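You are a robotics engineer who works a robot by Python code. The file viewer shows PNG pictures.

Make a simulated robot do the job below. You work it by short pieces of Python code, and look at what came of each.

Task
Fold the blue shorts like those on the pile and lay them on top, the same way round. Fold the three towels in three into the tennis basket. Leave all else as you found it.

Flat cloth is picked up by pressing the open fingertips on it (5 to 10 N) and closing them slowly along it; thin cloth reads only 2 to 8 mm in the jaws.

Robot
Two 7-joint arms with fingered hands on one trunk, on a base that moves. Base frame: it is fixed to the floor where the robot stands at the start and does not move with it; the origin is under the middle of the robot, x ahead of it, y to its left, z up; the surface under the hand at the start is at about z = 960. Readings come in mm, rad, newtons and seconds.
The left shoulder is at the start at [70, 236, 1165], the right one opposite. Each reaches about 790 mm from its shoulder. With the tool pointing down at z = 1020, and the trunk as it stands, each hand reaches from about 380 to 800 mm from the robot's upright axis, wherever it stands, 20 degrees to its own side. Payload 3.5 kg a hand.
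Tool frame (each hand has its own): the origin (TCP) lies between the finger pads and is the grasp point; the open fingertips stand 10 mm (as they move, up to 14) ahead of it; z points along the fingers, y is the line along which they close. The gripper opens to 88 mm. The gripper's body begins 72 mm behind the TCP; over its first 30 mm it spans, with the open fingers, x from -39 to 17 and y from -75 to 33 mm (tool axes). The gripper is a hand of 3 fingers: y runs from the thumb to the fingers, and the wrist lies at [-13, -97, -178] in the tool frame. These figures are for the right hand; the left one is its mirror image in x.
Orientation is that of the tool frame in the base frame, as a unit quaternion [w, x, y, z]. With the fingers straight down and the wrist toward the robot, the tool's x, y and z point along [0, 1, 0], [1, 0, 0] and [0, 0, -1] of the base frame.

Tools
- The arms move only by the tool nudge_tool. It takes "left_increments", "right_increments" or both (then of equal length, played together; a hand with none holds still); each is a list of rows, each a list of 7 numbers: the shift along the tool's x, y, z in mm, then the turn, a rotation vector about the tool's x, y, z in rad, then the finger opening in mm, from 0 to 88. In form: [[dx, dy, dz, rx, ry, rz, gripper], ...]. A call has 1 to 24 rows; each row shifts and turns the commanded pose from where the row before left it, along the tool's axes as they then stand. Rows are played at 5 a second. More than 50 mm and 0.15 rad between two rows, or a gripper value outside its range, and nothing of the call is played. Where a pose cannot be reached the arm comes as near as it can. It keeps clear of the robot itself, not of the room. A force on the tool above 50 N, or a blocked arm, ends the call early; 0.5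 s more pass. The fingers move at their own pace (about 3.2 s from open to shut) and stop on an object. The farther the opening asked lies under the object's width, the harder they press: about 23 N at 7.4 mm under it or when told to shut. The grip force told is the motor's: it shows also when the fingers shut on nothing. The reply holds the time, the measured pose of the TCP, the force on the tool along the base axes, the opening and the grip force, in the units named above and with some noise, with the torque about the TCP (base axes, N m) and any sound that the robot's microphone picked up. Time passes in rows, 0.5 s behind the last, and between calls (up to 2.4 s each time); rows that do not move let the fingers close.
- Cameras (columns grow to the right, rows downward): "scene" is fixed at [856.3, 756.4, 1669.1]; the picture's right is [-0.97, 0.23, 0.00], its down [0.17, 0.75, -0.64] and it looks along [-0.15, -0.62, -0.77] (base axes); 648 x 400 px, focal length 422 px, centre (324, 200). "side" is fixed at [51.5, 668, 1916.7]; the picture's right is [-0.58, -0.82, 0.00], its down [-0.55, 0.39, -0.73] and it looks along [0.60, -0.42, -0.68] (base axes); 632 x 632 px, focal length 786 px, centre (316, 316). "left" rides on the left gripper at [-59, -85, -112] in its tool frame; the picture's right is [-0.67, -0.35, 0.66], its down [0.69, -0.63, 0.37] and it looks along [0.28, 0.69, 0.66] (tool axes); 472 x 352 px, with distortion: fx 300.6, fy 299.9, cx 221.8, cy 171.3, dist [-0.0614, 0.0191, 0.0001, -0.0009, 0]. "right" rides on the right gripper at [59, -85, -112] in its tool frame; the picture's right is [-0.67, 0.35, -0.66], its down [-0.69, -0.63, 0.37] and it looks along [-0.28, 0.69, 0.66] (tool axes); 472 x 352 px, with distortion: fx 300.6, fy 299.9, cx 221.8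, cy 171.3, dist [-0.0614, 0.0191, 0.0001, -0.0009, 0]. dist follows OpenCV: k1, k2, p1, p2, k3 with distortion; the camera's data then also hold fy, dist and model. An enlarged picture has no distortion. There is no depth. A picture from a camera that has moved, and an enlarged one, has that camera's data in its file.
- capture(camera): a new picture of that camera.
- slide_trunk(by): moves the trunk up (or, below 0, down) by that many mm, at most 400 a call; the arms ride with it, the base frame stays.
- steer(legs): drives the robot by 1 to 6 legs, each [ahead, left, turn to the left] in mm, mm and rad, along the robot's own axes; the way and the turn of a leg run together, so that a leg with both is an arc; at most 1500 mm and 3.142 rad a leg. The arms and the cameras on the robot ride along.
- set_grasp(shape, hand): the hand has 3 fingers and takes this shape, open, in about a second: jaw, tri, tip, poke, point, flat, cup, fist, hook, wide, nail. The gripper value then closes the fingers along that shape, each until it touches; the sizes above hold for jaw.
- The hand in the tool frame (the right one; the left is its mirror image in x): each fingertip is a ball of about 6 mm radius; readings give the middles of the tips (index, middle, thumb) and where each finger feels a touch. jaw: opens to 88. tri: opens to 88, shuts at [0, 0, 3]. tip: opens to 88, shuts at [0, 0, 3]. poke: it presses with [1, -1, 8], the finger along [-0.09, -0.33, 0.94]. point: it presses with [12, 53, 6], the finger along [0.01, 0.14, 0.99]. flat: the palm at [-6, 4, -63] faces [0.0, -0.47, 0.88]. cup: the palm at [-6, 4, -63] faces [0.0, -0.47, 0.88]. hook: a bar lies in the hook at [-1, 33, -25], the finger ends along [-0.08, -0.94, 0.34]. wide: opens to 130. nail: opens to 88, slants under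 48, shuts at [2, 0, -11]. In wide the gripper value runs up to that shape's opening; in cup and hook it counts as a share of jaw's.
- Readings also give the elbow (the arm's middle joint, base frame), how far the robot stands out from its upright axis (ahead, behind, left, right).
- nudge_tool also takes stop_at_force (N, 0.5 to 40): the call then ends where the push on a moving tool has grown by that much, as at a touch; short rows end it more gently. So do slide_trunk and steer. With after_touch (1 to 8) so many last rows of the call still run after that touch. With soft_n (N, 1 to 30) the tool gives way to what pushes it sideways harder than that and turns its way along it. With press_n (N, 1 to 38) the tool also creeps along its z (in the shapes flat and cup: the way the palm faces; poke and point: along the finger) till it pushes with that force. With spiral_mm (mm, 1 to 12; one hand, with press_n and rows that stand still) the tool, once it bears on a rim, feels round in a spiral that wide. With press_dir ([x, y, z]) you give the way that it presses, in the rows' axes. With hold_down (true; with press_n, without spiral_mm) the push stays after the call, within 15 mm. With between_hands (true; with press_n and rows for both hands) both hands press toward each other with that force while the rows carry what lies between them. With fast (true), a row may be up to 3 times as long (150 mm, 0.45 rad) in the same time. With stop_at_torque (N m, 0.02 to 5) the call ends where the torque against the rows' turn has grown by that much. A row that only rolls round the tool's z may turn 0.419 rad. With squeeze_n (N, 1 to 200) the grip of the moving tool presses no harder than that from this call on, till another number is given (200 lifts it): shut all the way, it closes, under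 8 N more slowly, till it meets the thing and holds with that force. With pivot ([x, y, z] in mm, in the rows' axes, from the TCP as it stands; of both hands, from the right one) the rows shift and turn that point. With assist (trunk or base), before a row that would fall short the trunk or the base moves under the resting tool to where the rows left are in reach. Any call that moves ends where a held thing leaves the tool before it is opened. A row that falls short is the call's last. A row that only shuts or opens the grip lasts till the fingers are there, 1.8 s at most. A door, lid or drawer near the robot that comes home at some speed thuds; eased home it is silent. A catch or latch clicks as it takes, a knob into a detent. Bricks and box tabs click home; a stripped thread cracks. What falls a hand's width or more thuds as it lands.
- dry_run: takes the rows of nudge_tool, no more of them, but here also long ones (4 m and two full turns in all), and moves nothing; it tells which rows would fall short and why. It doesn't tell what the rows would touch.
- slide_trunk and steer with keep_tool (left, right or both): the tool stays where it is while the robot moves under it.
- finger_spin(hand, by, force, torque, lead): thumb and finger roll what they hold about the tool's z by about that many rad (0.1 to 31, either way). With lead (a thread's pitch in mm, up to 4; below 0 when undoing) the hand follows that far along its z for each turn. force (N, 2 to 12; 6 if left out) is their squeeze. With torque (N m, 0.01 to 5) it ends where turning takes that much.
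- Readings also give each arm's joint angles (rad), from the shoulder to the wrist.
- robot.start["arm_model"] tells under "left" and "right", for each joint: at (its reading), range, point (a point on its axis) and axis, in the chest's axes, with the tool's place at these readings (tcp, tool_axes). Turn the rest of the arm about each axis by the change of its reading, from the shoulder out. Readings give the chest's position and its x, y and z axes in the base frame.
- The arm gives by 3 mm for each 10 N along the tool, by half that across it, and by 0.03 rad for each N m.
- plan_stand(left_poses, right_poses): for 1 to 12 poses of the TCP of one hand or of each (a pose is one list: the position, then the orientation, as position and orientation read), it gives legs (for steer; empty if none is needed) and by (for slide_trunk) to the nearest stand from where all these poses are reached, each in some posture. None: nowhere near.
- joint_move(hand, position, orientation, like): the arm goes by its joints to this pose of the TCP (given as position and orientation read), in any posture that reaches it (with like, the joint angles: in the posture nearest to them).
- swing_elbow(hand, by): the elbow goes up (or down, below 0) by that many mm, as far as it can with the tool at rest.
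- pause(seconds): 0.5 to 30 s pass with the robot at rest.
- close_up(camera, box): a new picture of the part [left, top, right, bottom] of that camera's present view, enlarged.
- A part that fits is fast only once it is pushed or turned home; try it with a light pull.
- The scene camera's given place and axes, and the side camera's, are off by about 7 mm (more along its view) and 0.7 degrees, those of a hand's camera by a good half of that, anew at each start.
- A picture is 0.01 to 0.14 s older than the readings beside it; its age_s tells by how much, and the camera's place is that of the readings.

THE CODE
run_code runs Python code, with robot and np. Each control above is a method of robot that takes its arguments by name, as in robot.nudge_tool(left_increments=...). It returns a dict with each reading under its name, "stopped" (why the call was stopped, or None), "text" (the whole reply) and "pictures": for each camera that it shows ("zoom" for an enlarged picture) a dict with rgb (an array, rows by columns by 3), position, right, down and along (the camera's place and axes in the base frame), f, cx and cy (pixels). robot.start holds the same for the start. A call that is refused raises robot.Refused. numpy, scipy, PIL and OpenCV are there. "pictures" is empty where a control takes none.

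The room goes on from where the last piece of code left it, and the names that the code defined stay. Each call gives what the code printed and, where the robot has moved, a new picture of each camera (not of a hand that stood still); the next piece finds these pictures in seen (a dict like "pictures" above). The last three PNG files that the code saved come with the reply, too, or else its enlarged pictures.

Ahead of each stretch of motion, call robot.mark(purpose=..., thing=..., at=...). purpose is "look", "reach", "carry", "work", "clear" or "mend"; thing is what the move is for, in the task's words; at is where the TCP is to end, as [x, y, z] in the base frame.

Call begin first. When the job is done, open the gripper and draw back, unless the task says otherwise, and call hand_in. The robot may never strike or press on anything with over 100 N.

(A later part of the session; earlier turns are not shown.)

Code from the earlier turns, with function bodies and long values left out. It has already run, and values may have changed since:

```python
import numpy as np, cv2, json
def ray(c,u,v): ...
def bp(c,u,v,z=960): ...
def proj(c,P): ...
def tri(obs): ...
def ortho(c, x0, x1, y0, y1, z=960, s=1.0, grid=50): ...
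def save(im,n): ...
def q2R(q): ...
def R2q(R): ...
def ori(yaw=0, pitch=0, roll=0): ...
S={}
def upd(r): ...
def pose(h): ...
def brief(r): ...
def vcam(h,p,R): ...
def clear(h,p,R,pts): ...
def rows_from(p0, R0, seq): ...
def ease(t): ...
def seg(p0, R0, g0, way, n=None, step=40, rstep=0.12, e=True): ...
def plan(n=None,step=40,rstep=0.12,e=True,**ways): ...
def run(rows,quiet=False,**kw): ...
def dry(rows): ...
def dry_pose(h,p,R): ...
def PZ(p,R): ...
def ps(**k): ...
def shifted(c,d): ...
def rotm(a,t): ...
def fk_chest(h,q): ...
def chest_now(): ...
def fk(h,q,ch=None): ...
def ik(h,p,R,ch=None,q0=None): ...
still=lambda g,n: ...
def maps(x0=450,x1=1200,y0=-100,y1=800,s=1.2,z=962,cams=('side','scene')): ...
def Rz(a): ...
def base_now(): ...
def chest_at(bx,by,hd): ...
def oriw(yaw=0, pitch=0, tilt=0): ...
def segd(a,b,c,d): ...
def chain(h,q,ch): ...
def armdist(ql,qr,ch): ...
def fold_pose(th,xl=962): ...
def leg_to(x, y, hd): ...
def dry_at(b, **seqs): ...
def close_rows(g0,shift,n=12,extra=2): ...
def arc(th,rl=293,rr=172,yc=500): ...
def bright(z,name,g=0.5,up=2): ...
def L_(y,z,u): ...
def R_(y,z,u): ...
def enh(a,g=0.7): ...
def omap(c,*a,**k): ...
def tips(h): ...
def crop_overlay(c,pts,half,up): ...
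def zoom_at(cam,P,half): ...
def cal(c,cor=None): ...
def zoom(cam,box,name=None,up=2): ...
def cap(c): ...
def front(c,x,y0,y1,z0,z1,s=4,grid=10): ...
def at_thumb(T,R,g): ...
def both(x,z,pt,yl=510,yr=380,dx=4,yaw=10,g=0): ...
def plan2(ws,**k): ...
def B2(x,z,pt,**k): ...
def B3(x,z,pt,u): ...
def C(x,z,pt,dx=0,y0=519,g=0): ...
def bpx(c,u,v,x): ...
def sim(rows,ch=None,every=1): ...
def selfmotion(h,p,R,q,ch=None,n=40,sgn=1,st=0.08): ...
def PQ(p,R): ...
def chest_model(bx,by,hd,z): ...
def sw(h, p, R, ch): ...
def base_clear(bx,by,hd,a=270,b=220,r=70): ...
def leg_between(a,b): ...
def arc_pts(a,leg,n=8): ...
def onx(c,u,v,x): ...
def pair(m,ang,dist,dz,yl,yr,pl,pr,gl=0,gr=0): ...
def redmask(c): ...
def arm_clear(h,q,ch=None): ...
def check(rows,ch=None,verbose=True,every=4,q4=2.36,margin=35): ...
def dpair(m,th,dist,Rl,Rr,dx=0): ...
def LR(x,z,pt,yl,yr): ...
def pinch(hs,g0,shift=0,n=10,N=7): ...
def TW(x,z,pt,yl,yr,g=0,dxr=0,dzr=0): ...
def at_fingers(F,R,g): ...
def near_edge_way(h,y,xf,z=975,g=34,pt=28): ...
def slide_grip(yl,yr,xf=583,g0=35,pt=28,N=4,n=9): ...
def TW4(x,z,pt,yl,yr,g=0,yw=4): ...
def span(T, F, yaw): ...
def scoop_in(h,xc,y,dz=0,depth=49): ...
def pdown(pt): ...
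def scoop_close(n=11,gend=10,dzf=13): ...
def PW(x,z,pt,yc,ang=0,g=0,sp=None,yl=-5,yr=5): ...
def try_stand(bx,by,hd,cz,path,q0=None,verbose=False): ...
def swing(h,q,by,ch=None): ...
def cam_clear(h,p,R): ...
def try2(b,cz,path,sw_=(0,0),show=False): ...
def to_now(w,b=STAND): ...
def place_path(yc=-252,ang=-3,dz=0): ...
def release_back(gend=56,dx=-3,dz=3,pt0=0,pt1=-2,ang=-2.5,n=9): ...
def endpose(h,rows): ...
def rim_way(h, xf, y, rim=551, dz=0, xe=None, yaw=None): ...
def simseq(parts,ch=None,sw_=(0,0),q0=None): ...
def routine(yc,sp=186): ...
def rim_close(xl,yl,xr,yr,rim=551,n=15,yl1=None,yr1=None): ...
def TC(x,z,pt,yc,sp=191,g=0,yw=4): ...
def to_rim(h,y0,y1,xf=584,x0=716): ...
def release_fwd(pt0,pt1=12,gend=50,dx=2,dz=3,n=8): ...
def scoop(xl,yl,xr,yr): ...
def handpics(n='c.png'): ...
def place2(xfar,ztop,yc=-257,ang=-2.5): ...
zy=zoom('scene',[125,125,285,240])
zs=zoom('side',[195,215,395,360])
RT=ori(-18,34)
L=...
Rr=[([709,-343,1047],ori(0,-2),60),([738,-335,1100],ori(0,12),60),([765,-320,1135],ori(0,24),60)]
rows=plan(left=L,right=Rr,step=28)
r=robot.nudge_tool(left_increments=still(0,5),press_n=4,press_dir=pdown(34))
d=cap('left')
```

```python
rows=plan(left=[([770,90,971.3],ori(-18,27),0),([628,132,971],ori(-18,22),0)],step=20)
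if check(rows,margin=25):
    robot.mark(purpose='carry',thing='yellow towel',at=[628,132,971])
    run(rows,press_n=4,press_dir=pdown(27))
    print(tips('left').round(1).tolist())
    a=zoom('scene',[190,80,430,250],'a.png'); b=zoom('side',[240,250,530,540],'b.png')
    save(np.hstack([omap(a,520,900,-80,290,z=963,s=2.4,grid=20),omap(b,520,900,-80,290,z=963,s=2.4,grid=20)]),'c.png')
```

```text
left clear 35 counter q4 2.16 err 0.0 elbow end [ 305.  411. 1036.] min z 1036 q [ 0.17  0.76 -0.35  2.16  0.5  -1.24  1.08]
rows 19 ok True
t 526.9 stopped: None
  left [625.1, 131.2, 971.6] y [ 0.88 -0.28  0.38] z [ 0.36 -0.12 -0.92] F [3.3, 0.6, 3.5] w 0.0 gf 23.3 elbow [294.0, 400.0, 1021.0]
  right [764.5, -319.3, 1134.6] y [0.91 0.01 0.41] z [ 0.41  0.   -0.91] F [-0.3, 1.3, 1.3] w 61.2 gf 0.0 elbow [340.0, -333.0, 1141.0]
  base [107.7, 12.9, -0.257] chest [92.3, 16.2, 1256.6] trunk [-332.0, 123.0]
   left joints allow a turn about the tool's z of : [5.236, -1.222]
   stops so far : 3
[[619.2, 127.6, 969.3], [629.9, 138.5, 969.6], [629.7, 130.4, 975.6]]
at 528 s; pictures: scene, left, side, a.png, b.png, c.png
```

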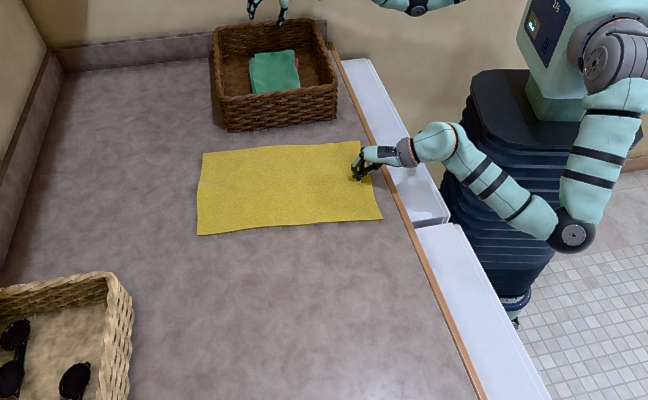

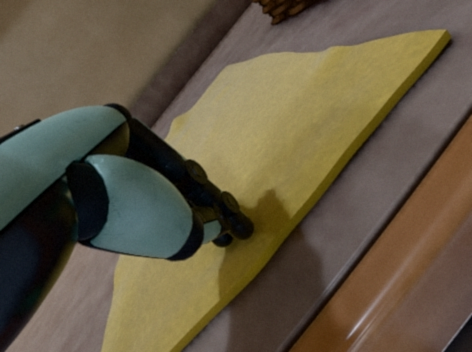

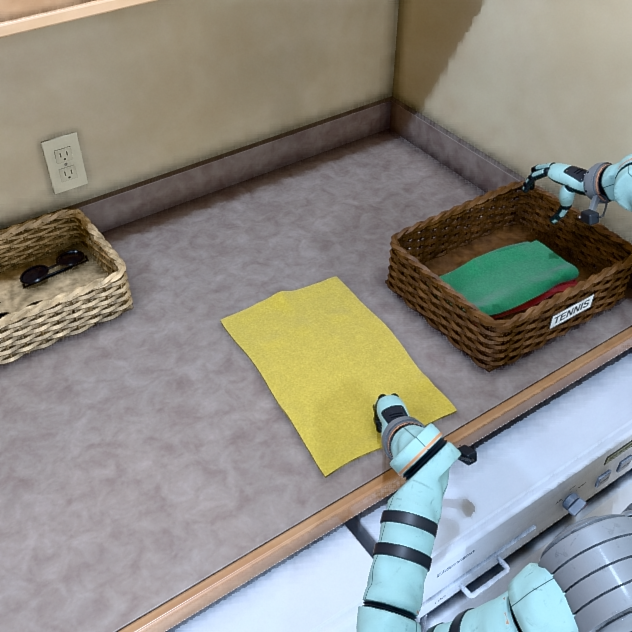

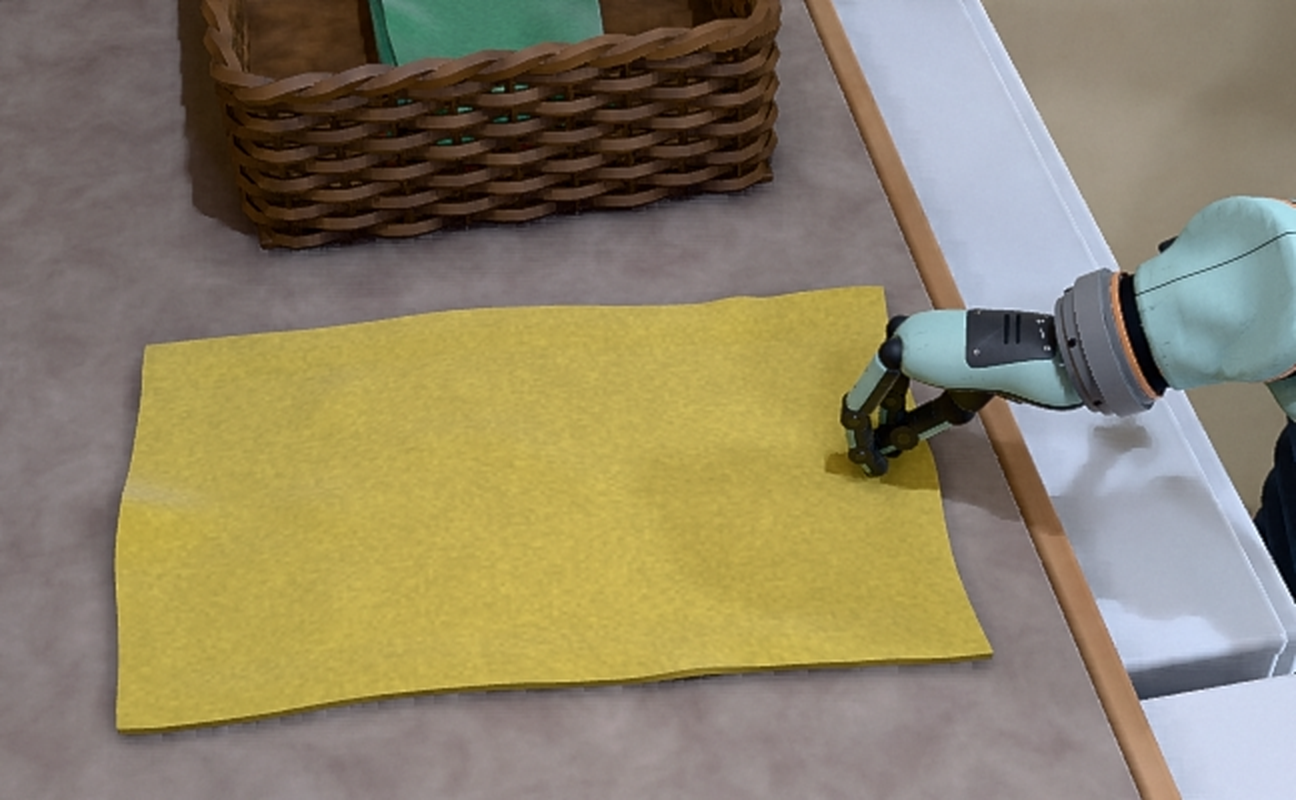

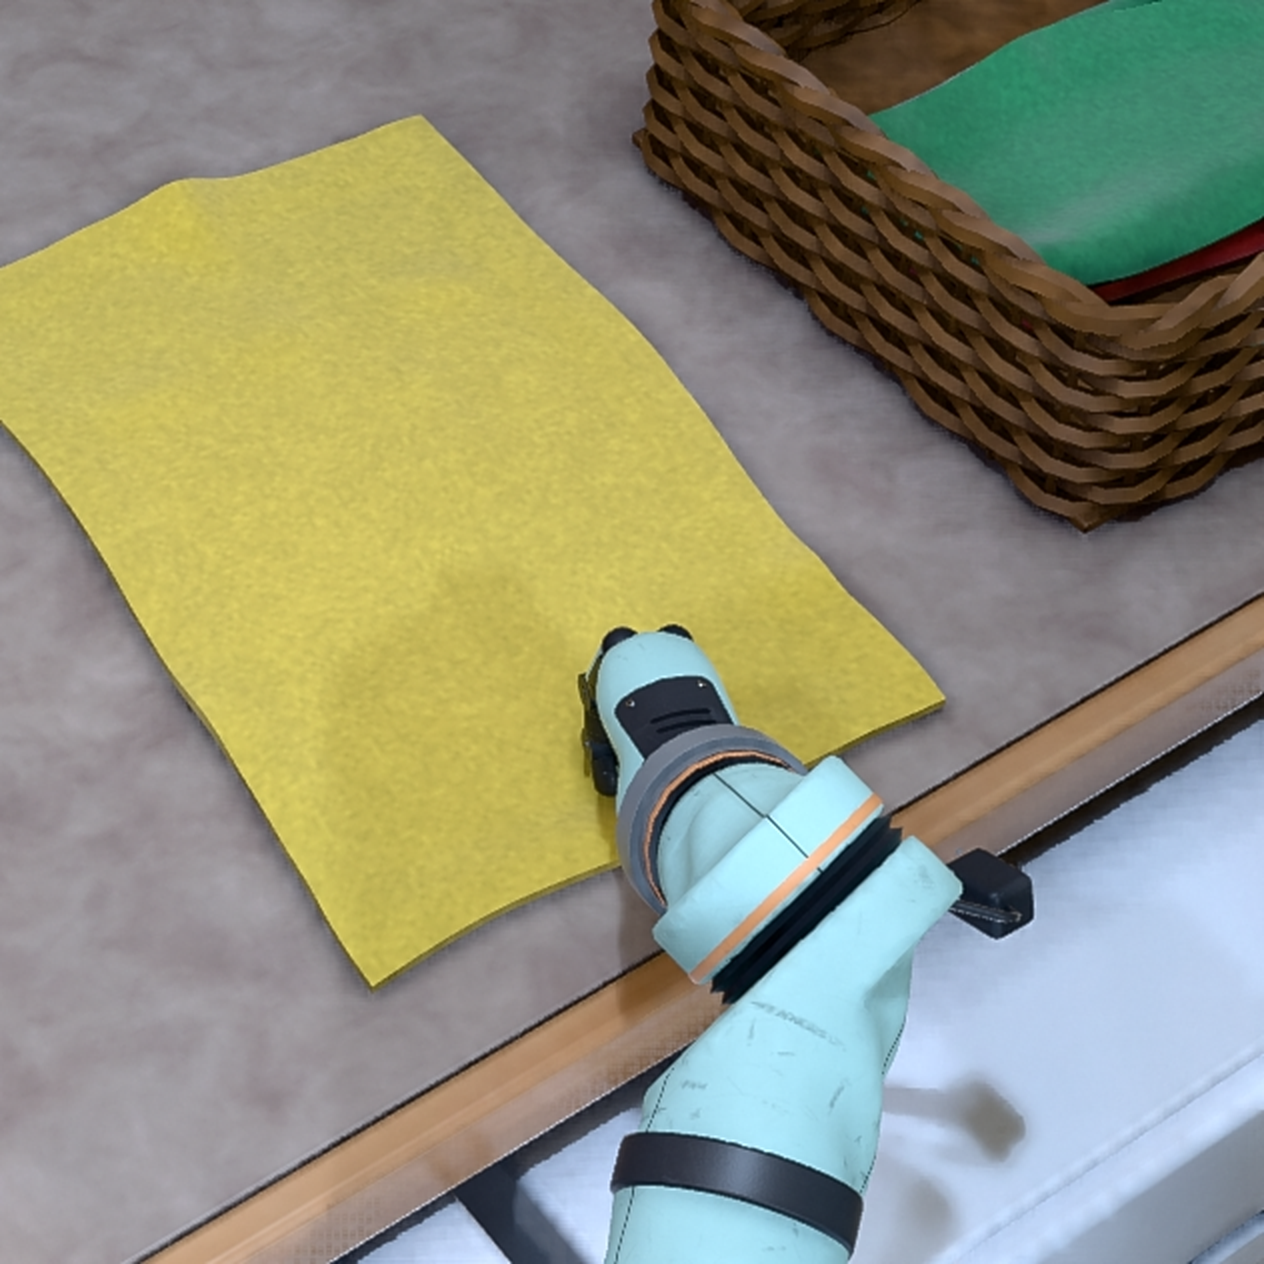

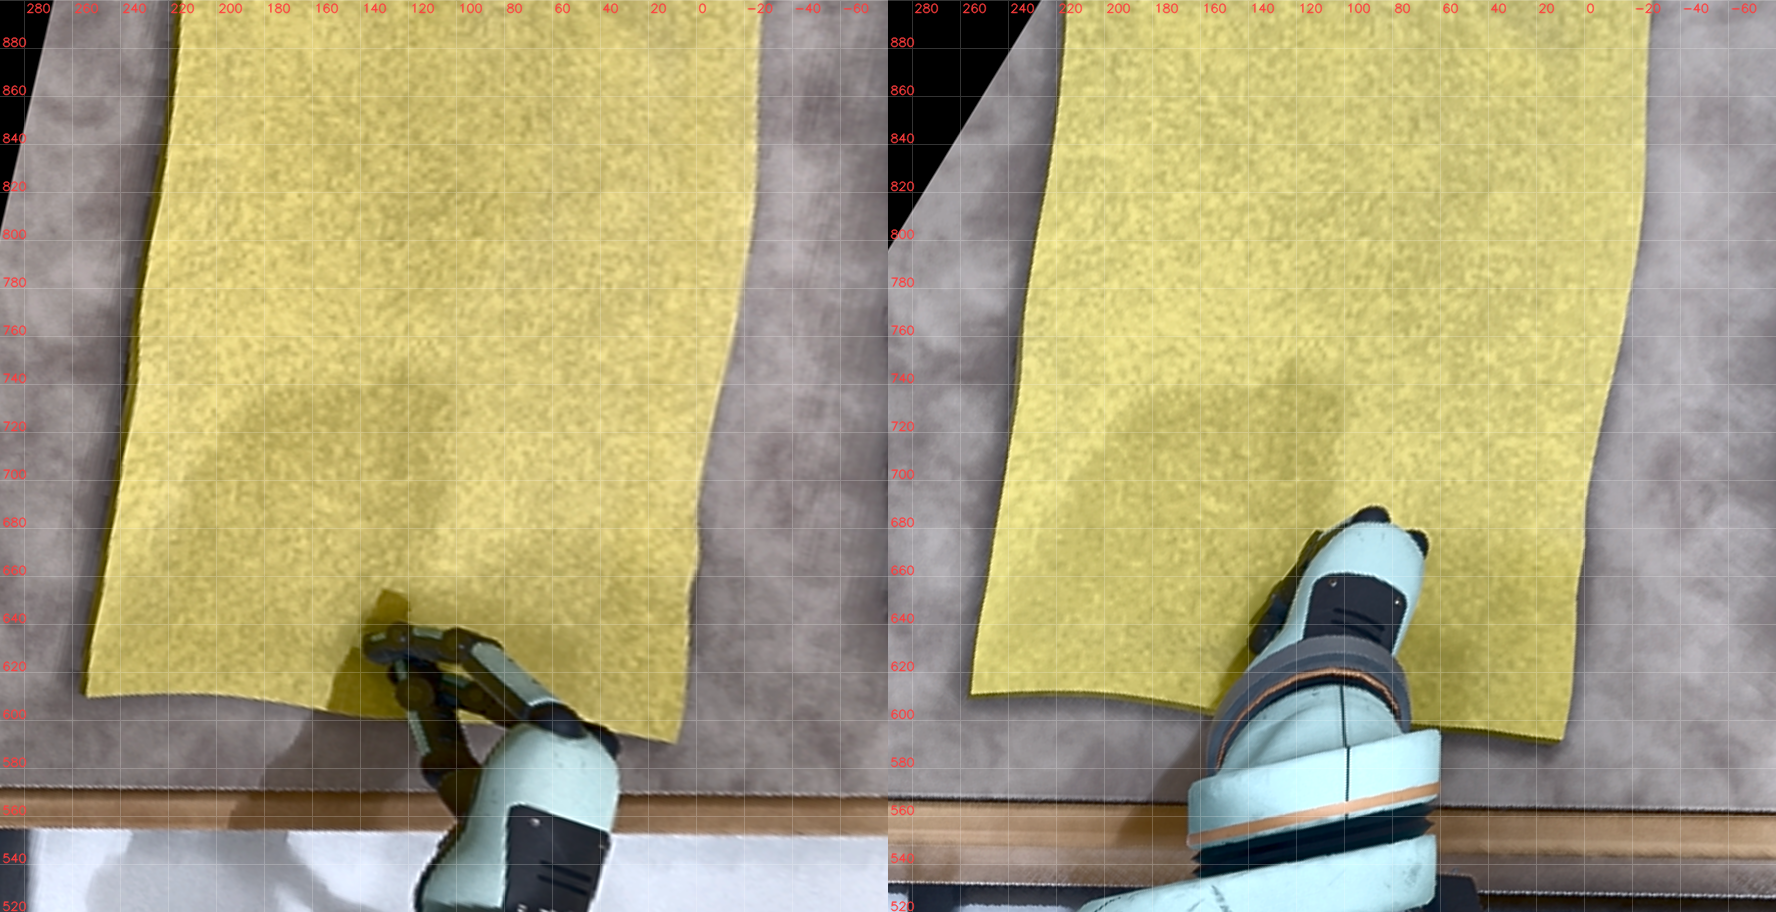

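```python
rows=plan(left=[([597,128,971.2],ori(-18,22),0)],n=3)
run(rows,quiet=True)
rows=plan(left=[([598,128,995],ori(-18,22),6),([622,112,1050],ori(-18,21),40)],n=8)
G2=(104,112,0)
if check(rows,margin=25):
    robot.mark(purpose='clear',thing='yellow towel',at=[622,112,1050])
    run(rows,quiet=True)
    robot.mark(purpose='reach',thing='yellow towel',at=[575,128,961])
    r=robot.steer(legs=[leg_to(*G2)]); upd(r)
    r=robot.swing_elbow(hand='right',by=40); brief(r)
    a=zoom('scene',[190,80,430,250],'a.png'); b=zoom('side',[240,250,530,540])
    save(np.hstack([omap(a,520,1000,-80,290,z=963,s=2.2,grid=20),omap(b,520,1000,-80,290,z=963,s=2.2,grid=20)]),'c.png')
```

```text
left clear 58 counter q4 2.31 err 0.0 elbow end [ 343.  377. 1033.] min z 1017 q [ 0.32  0.66 -0.23  2.28  0.77 -1.65  1.11]
rows 8 ok True
t 536.8 stopped: None
  left [579.2, 336.8, 1047.2] y [ 0.94 -0.05  0.35] z [ 0.35 -0.02 -0.94] F [-0.4, 1.0, -1.1] w 38.4 gf 0.0 elbow [242.0, 521.0, 1032.0]
  right [824.2, -45.9, 1133.8] y [0.88 0.23 0.4 ] z [ 0.39  0.1  -0.91] F [-0.4, 0.4, 2.8] w 61.2 gf 0.1 elbow [419.0, -217.0, 1180.0]
  base [102.7, 108.9, -0.003] chest [89.3, 109.8, 1256.4] trunk [-331.0, 123.0]
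   stops so far : 3
at 537 s; pictures: scene, right, left, side, a.png, c.png
```

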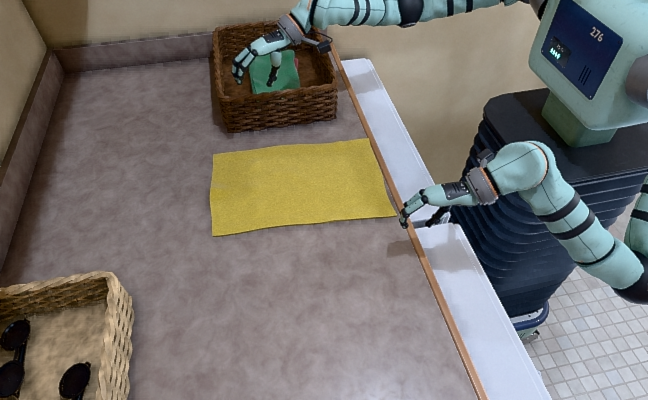

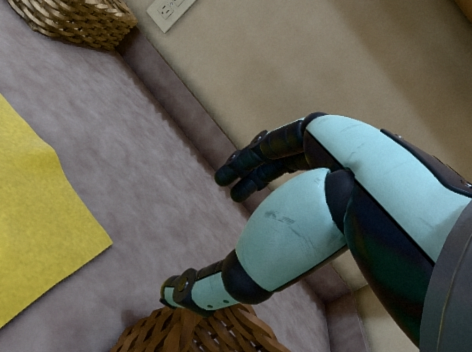

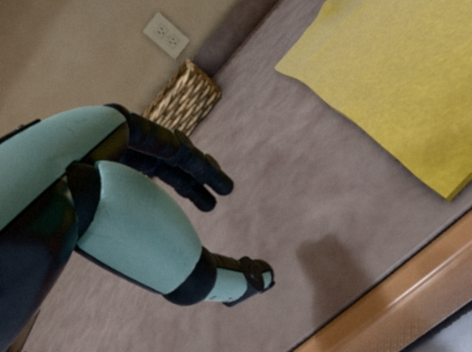

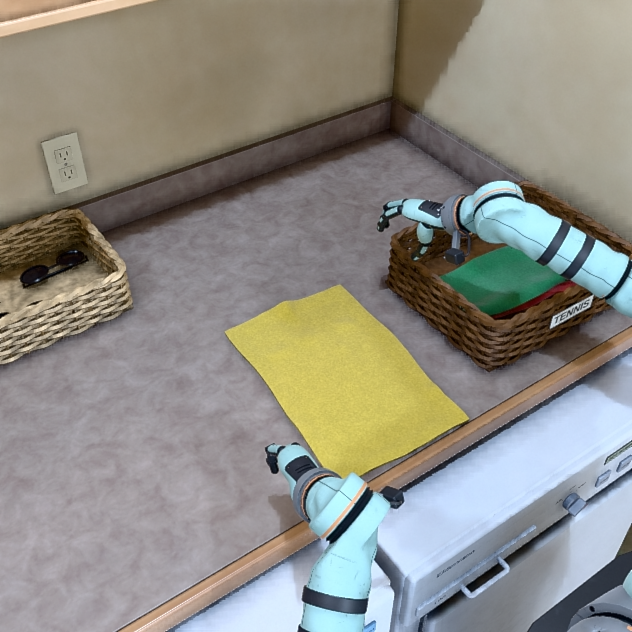

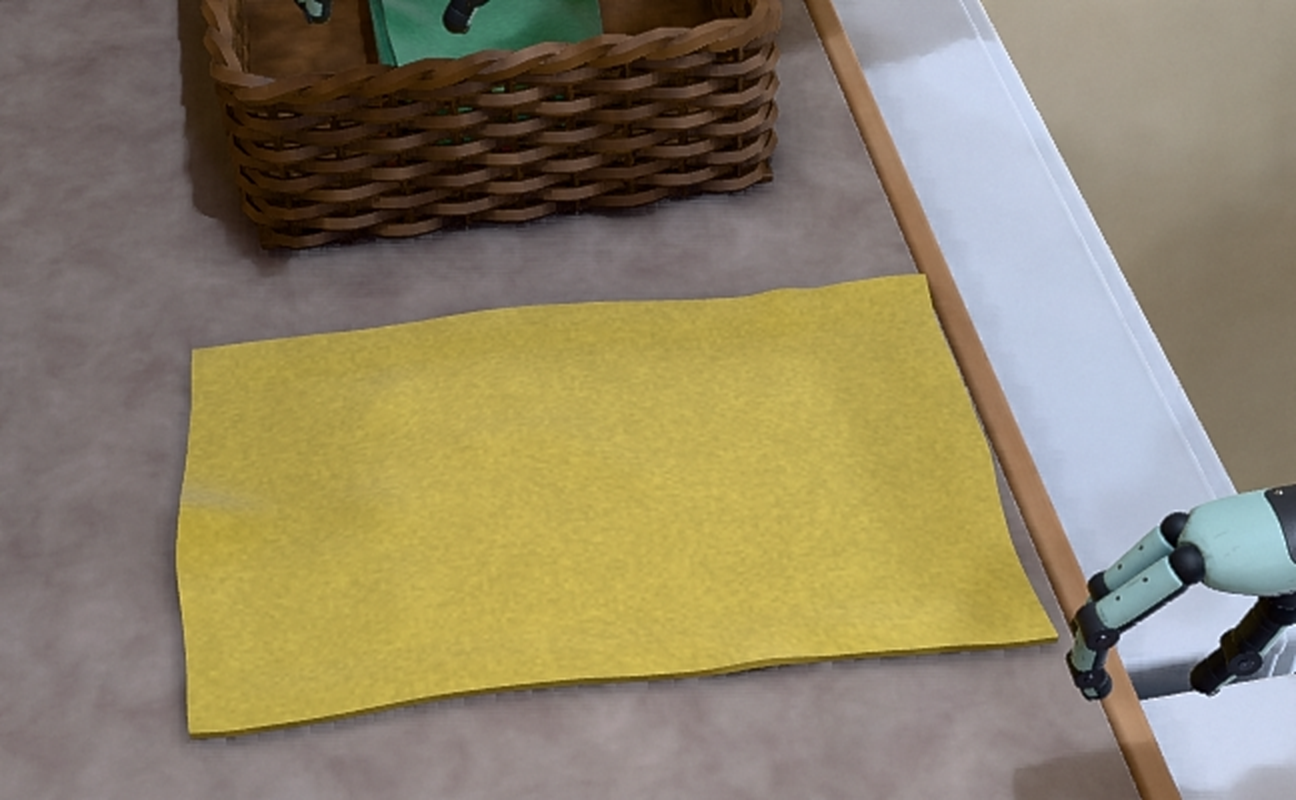

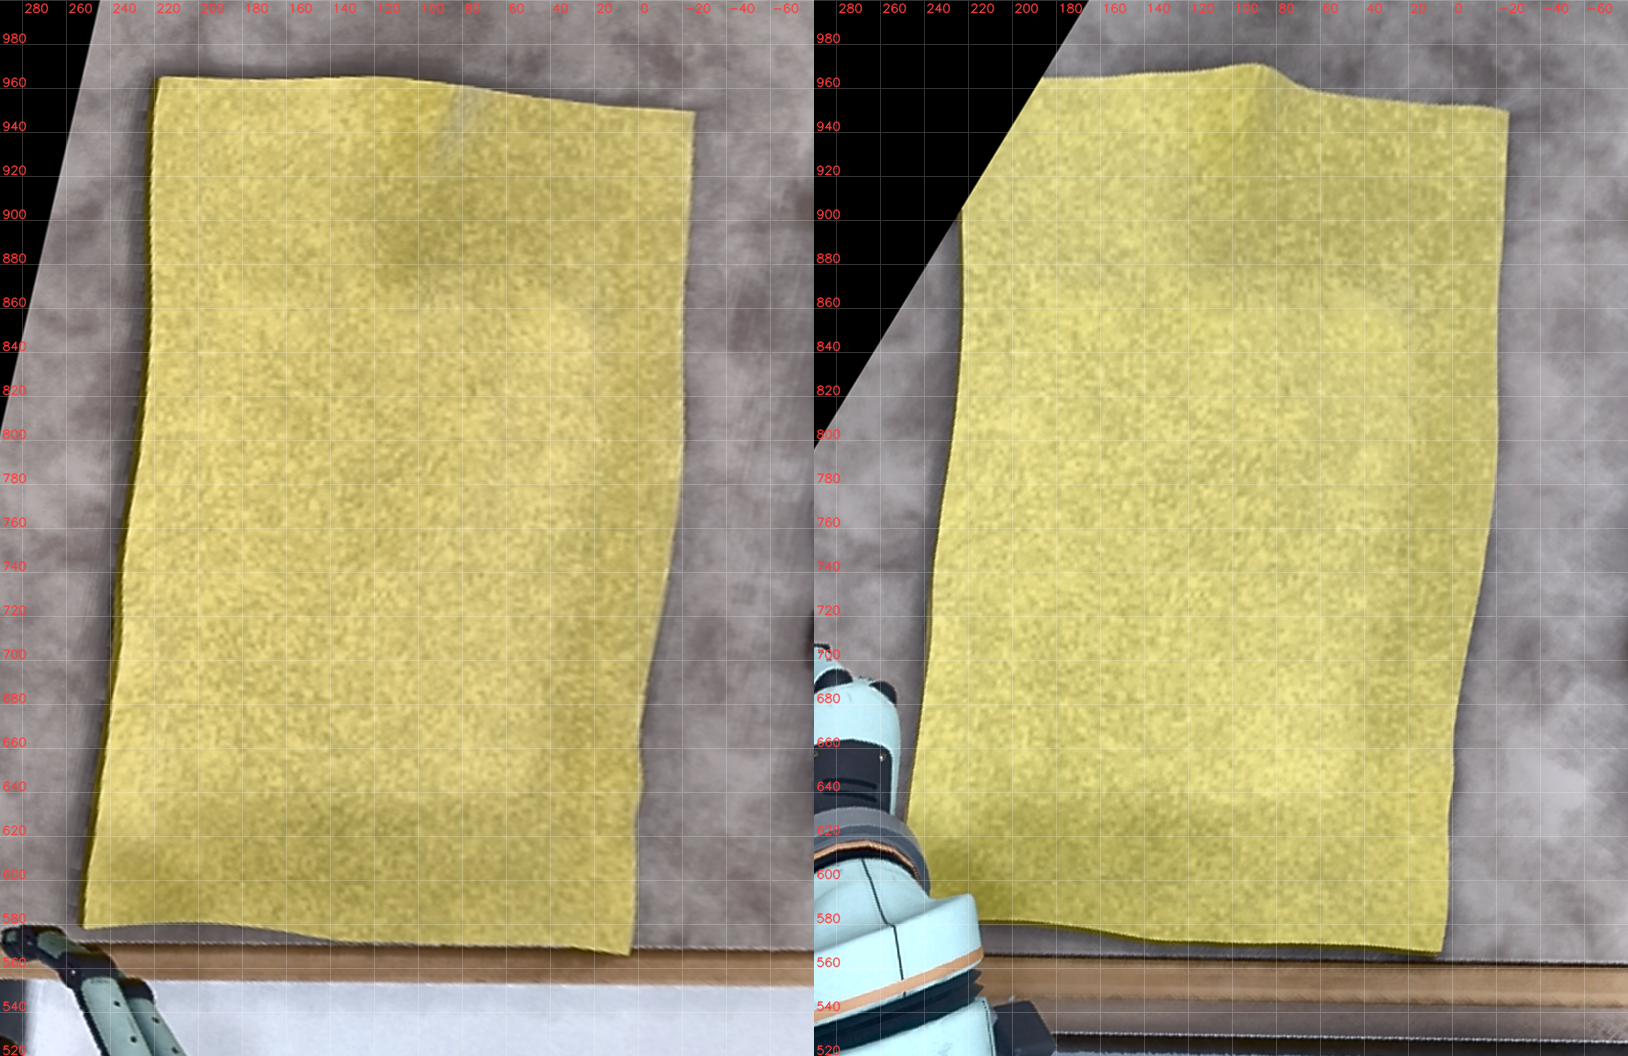

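```python
L=[([590,280,1050],ori(-4,19),58),rim_way('left',613,221,dz=52),rim_way('left',613,221,dz=0.5)]
Rr=[([705,0,1112],ori(8,22),60),rim_way('right',601,28,dz=62),rim_way('right',601,28,dz=0.5)]
def hang_path(y0,yc,sp):
    return [TC(546,990,28,y0,sp,yw=7),TC(562,1060,22,y0+(yc-y0)*.4,sp,yw=11),TC(580,1160,17,yc,sp,yw=12),TC(566,1265,14,yc,sp,yw=12),TC(530,1338,13,yc,sp,yw=12)]
def lay_path(yc,sp):
    return [TC(519,1322,12,yc,sp,yw=12),TC(521,1302,11,yc,sp,yw=12),TC(575,1294,12,yc,sp,yw=12),TC(690,1190,15,yc,sp,yw=9),TC(806,1074,21,yc,sp,yw=6),TC(856,1074,27,yc,sp,yw=4)]
parts=[('in',list(zip(L,Rr))),('shut',[(rim_way('left',553.5,222),rim_way('right',553.5,27))]),('hang',hang_path(124,114,196)),('lay',lay_path(114,196))]
simseq(parts); print(); simseq(parts,sw_=(-10,-15))
```

```text
left  in       clear 49 counter  q4 2.21 err 0 sw 340 elbow [ 259.  452. 1001.] zmin 1001 ymin 440
left  shut     clear 58 counter  q4 2.19 err 0 sw 322 elbow [216. 475. 995.] zmin 995 ymin 464
left  hang     clear 97 dryer    q4 2.29 err 0 sw 356 elbow [ 416.  477. 1311.] zmin 1007 ymin 424
left  lay      clear 143 counter  q4 2.17 err 0 sw 560 elbow [ 432.  362. 1172.] zmin 1139 ymin 362
right in       clear 52 counter  q4 2.17 err 0 sw 485 elbow [ 289. -243. 1023.] zmin 1023 ymin -243
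right shut     clear 60 counter  q4 2.15 err 0 sw 331 elbow [ 264. -258. 1016.] zmin 1016 ymin -258
right hang     clear 101 counter  q4 2.26 err 0 sw 361 elbow [ 411. -260. 1327.] zmin 1032 ymin -263
right lay      clear 62 b_near   q4 2.15 err 0 sw 563 elbow [ 435. -139. 1184.] zmin 1155 ymin -267

left  in       clear 49 counter  q4 2.21 err 0 sw 340 elbow [252. 444. 995.] zmin 995 ymin 430
left  shut     clear 58 counter  q4 2.19 err 0 sw 322 elbow [209. 468. 989.] zmin 989 ymin 457
left  hang     clear 92 dryer    q4 2.29 err 0 sw 356 elbow [ 419.  473. 1306.] zmin 1000 ymin 403
left  lay      clear 142 counter  q4 2.17 err 0 sw 560 elbow [ 432.  361. 1170.] zmin 1135 ymin 361
right in       clear 52 counter  q4 2.16 err 0 sw 485 elbow [ 266. -222. 1001.] zmin 1001 ymin -222
right shut     clear 60 counter  q4 2.15 err 0 sw 331 elbow [ 239. -240.  995.] zmin 995 ymin -240
right hang     clear 93 dryer    q4 2.25 err 0 sw 361 elbow [ 420. -248. 1312.] zmin 1007 ymin -248
right lay      clear 60 b_near   q4 2.15 err 0 sw 563 elbow [ 433. -135. 1177.] zmin 1142 ymin -255
at 537 s; pictures: none, as the robot has not moved
```

```python
rows=plan(left=L,right=Rr,step=26)
if check(rows,margin=20):
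    robot.mark(purpose='reach',thing='yellow towel',at=[545,124,968])
    r=run(rows,quiet=True)
    print(r['stopped'],tips('left').round(1).tolist(),tips('right').round(1).tolist(),S['left_wrist_force'],S['right_wrist_force'])
    if not r['stopped'] and tips('left')[:2,2].mean()<971 and tips('right')[:2,2].mean()<971.3:
        rows=rim_close(613,221,601,28,n=15,yl1=222,yr1=27)
        if check(rows,margin=20): run(rows)
    a=zoom('scene',[230,100,440,250],'a.png'); handpics()
```

```text
left clear 53 counter q4 2.26 err 0.0 elbow end [ 259.  454. 1003.] min z 1003 q [ 0.39  0.45 -0.61  2.08  0.44 -1.64  1.28]
right clear 56 counter q4 2.18 err 0.0 elbow end [ 292. -247. 1027.] min z 1027 q [ 0.53  0.52 -0.84  2.08  0.4  -1.68  1.55]
rows 18 ok True
None [[612.0, 216.6, 970.1], [613.1, 230.5, 970.1], [534.0, 227.5, 947.1]] [[600.1, 34.8, 969.0], [601.3, 21.1, 970.1], [533.9, 24.9, 947.1]] [0.5, 1.2, 0.8] [0.2, -0.5, 3.0]
left clear 53 counter q4 2.20 err 0.0 elbow end [215. 475. 994.] min z 994 q [ 0.25  0.51 -0.73  2.2   0.03 -1.43  1.36]
right clear 55 counter q4 2.16 err 0.0 elbow end [ 269. -262. 1021.] min z 1021 q [ 0.46  0.57 -0.95  2.16  0.1  -1.61  1.65]
rows 17 ok True
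t 545.7 stopped: None
  left [545.0, 222.4, 968.0] y [ 0.86 -0.06  0.5 ] z [ 0.5  -0.04 -0.87] F [1.0, 0.1, 4.1] w 4.6 gf 23.0 elbow [217.0, 475.0, 994.0]
  right [544.7, 27.3, 968.6] y [0.86 0.06 0.5 ] z [ 0.5   0.03 -0.87] F [0.9, -0.3, 4.6] w 5.8 gf 22.8 elbow [268.0, -258.0, 1019.0]
  base [102.7, 108.9, -0.003] chest [86.7, 109.8, 1256.3] trunk [-331.0, 123.0]
   left_mean force : [1.71, 0.48, 3.67]
   right_mean force : [1.36, 0.12, 4.55]
   left joints allow a turn about the tool's z of : [1.745, -0.873]
   right joints allow a turn about the tool's z of : [1.047, -3.491]
   stops so far : 3
at 546 s; pictures: scene, right, left, side, a.png, c.png
```

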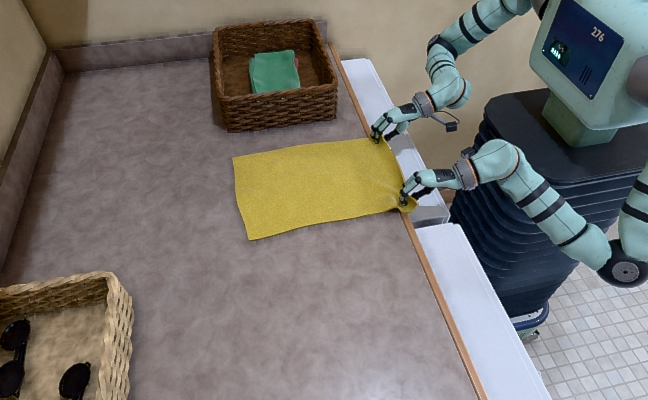

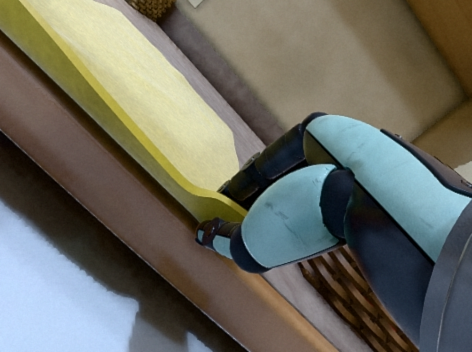

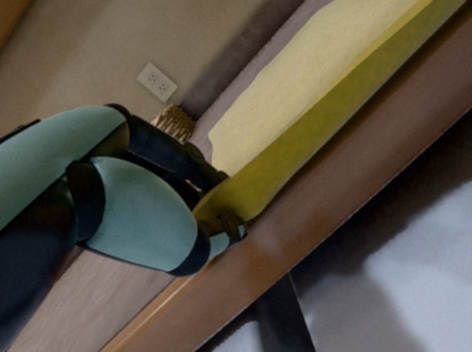

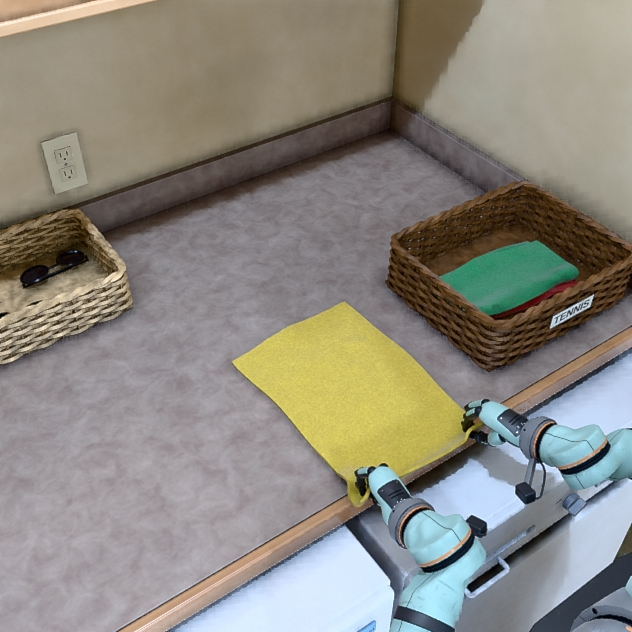

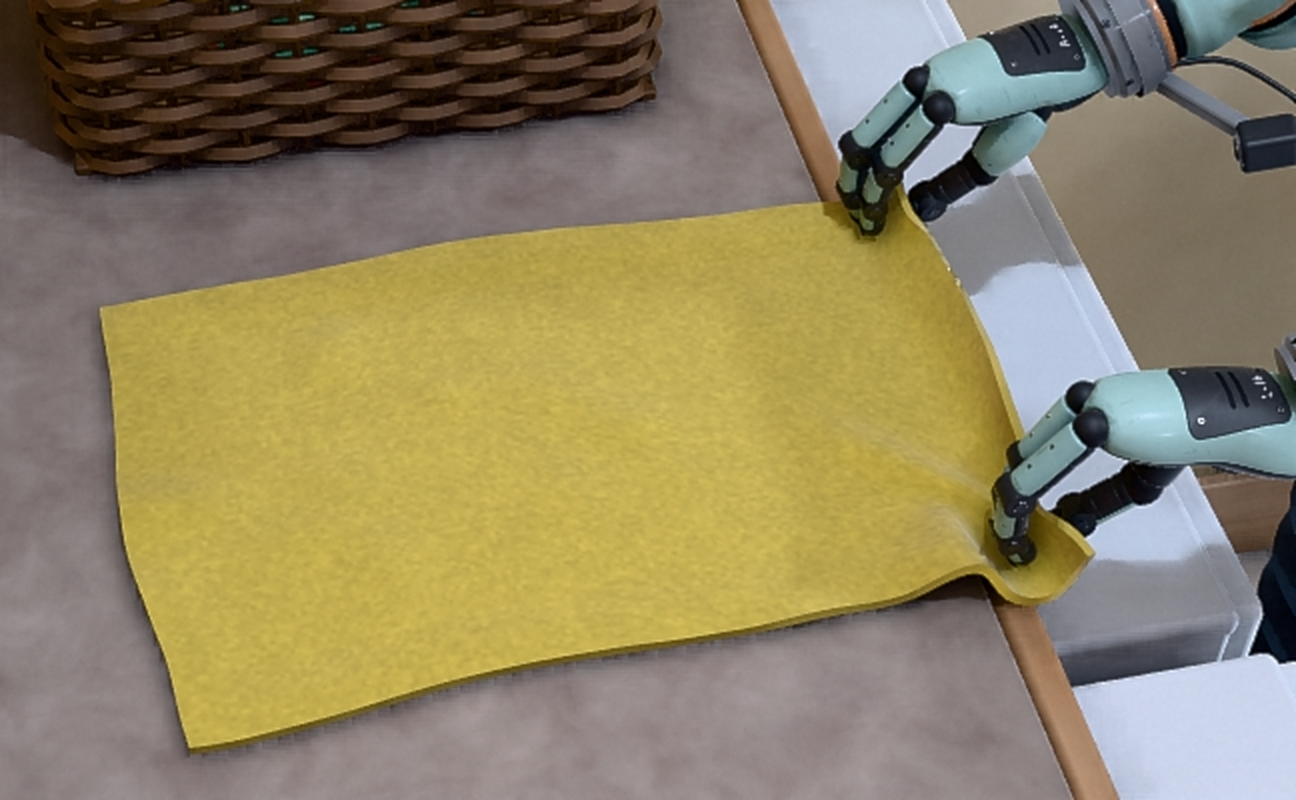

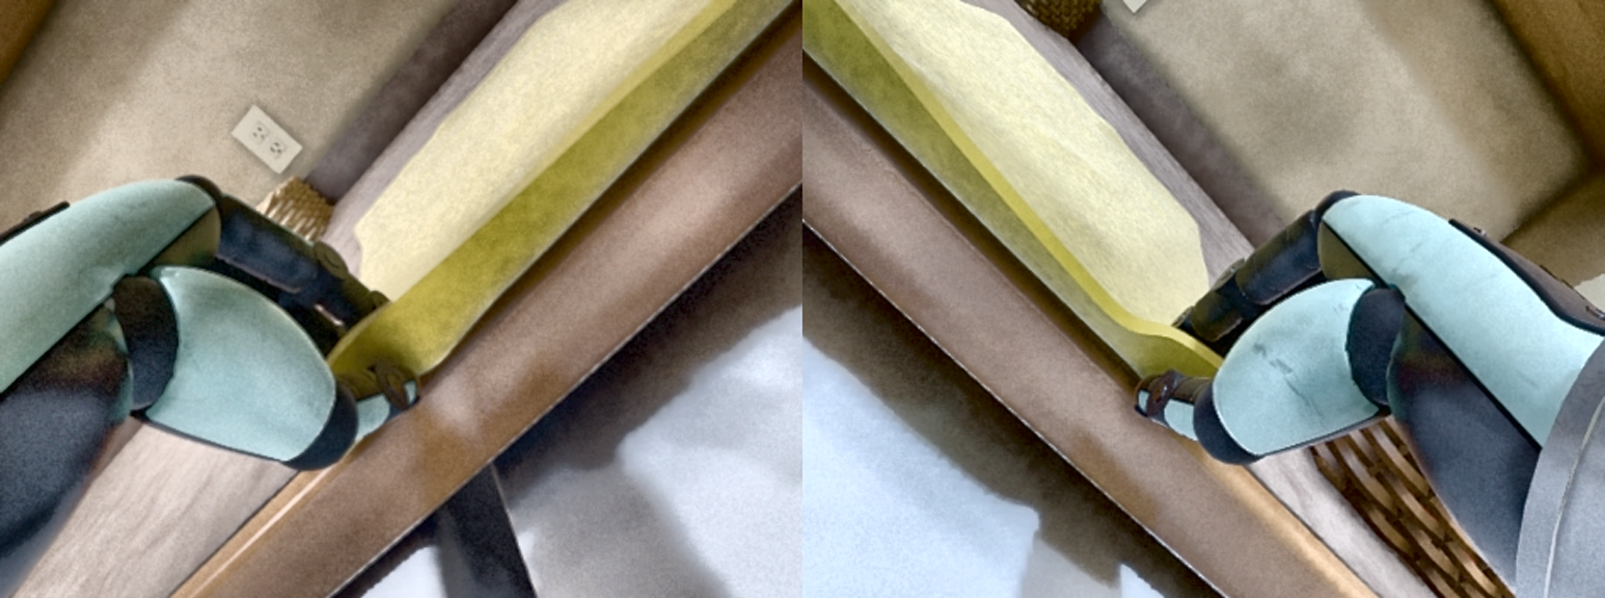

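```python
yc=116; sp=195
rows=plan2(hang_path(124,yc,sp),step=26)
if check(rows,margin=20):
    robot.mark(purpose='work',thing='yellow towel',at=[530,116,1338])
    run(rows)
    a=zoom('scene',[300,0,540,240],'a.png'); b=zoom('side',[300,130,632,560],'b.png'); handpics()
```

```text
left clear 82 counter q4 2.29 err 0.0 elbow end [ 416.  472. 1307.] min z 998 q [ 1.49  0.81 -0.45  2.08  2.15 -2.57  2.07]
right clear 82 counter q4 2.26 err 0.0 elbow end [ 411. -255. 1326.] min z 1024 q [ 1.56  0.84 -0.55  2.06  2.08 -2.43  2.02]
rows 19 ok True
t 550.0 stopped: None
  left [531.5, 213.6, 1336.8] y [ 0.95 -0.2   0.23] z [ 0.22 -0.05 -0.97] F [0.8, 1.3, -0.5] w 2.8 gf 22.7 elbow [412.0, 484.0, 1319.0]
  right [530.0, 18.7, 1338.8] y [0.95 0.2  0.22] z [ 0.22  0.05 -0.97] F [1.5, 1.1, -0.5] w 5.5 gf 22.9 elbow [414.0, -255.0, 1325.0]
  base [102.7, 108.9, -0.003] chest [89.0, 110.0, 1254.6] trunk [-331.0, 123.0]
   left joints allow a turn about the tool's z of : [1.745, -1.571]
   right joints allow a turn about the tool's z of : [1.571, -1.745]
   stops so far : 3
at 552 s; pictures: scene, right, left, side, a.png, b.png, c.png
```

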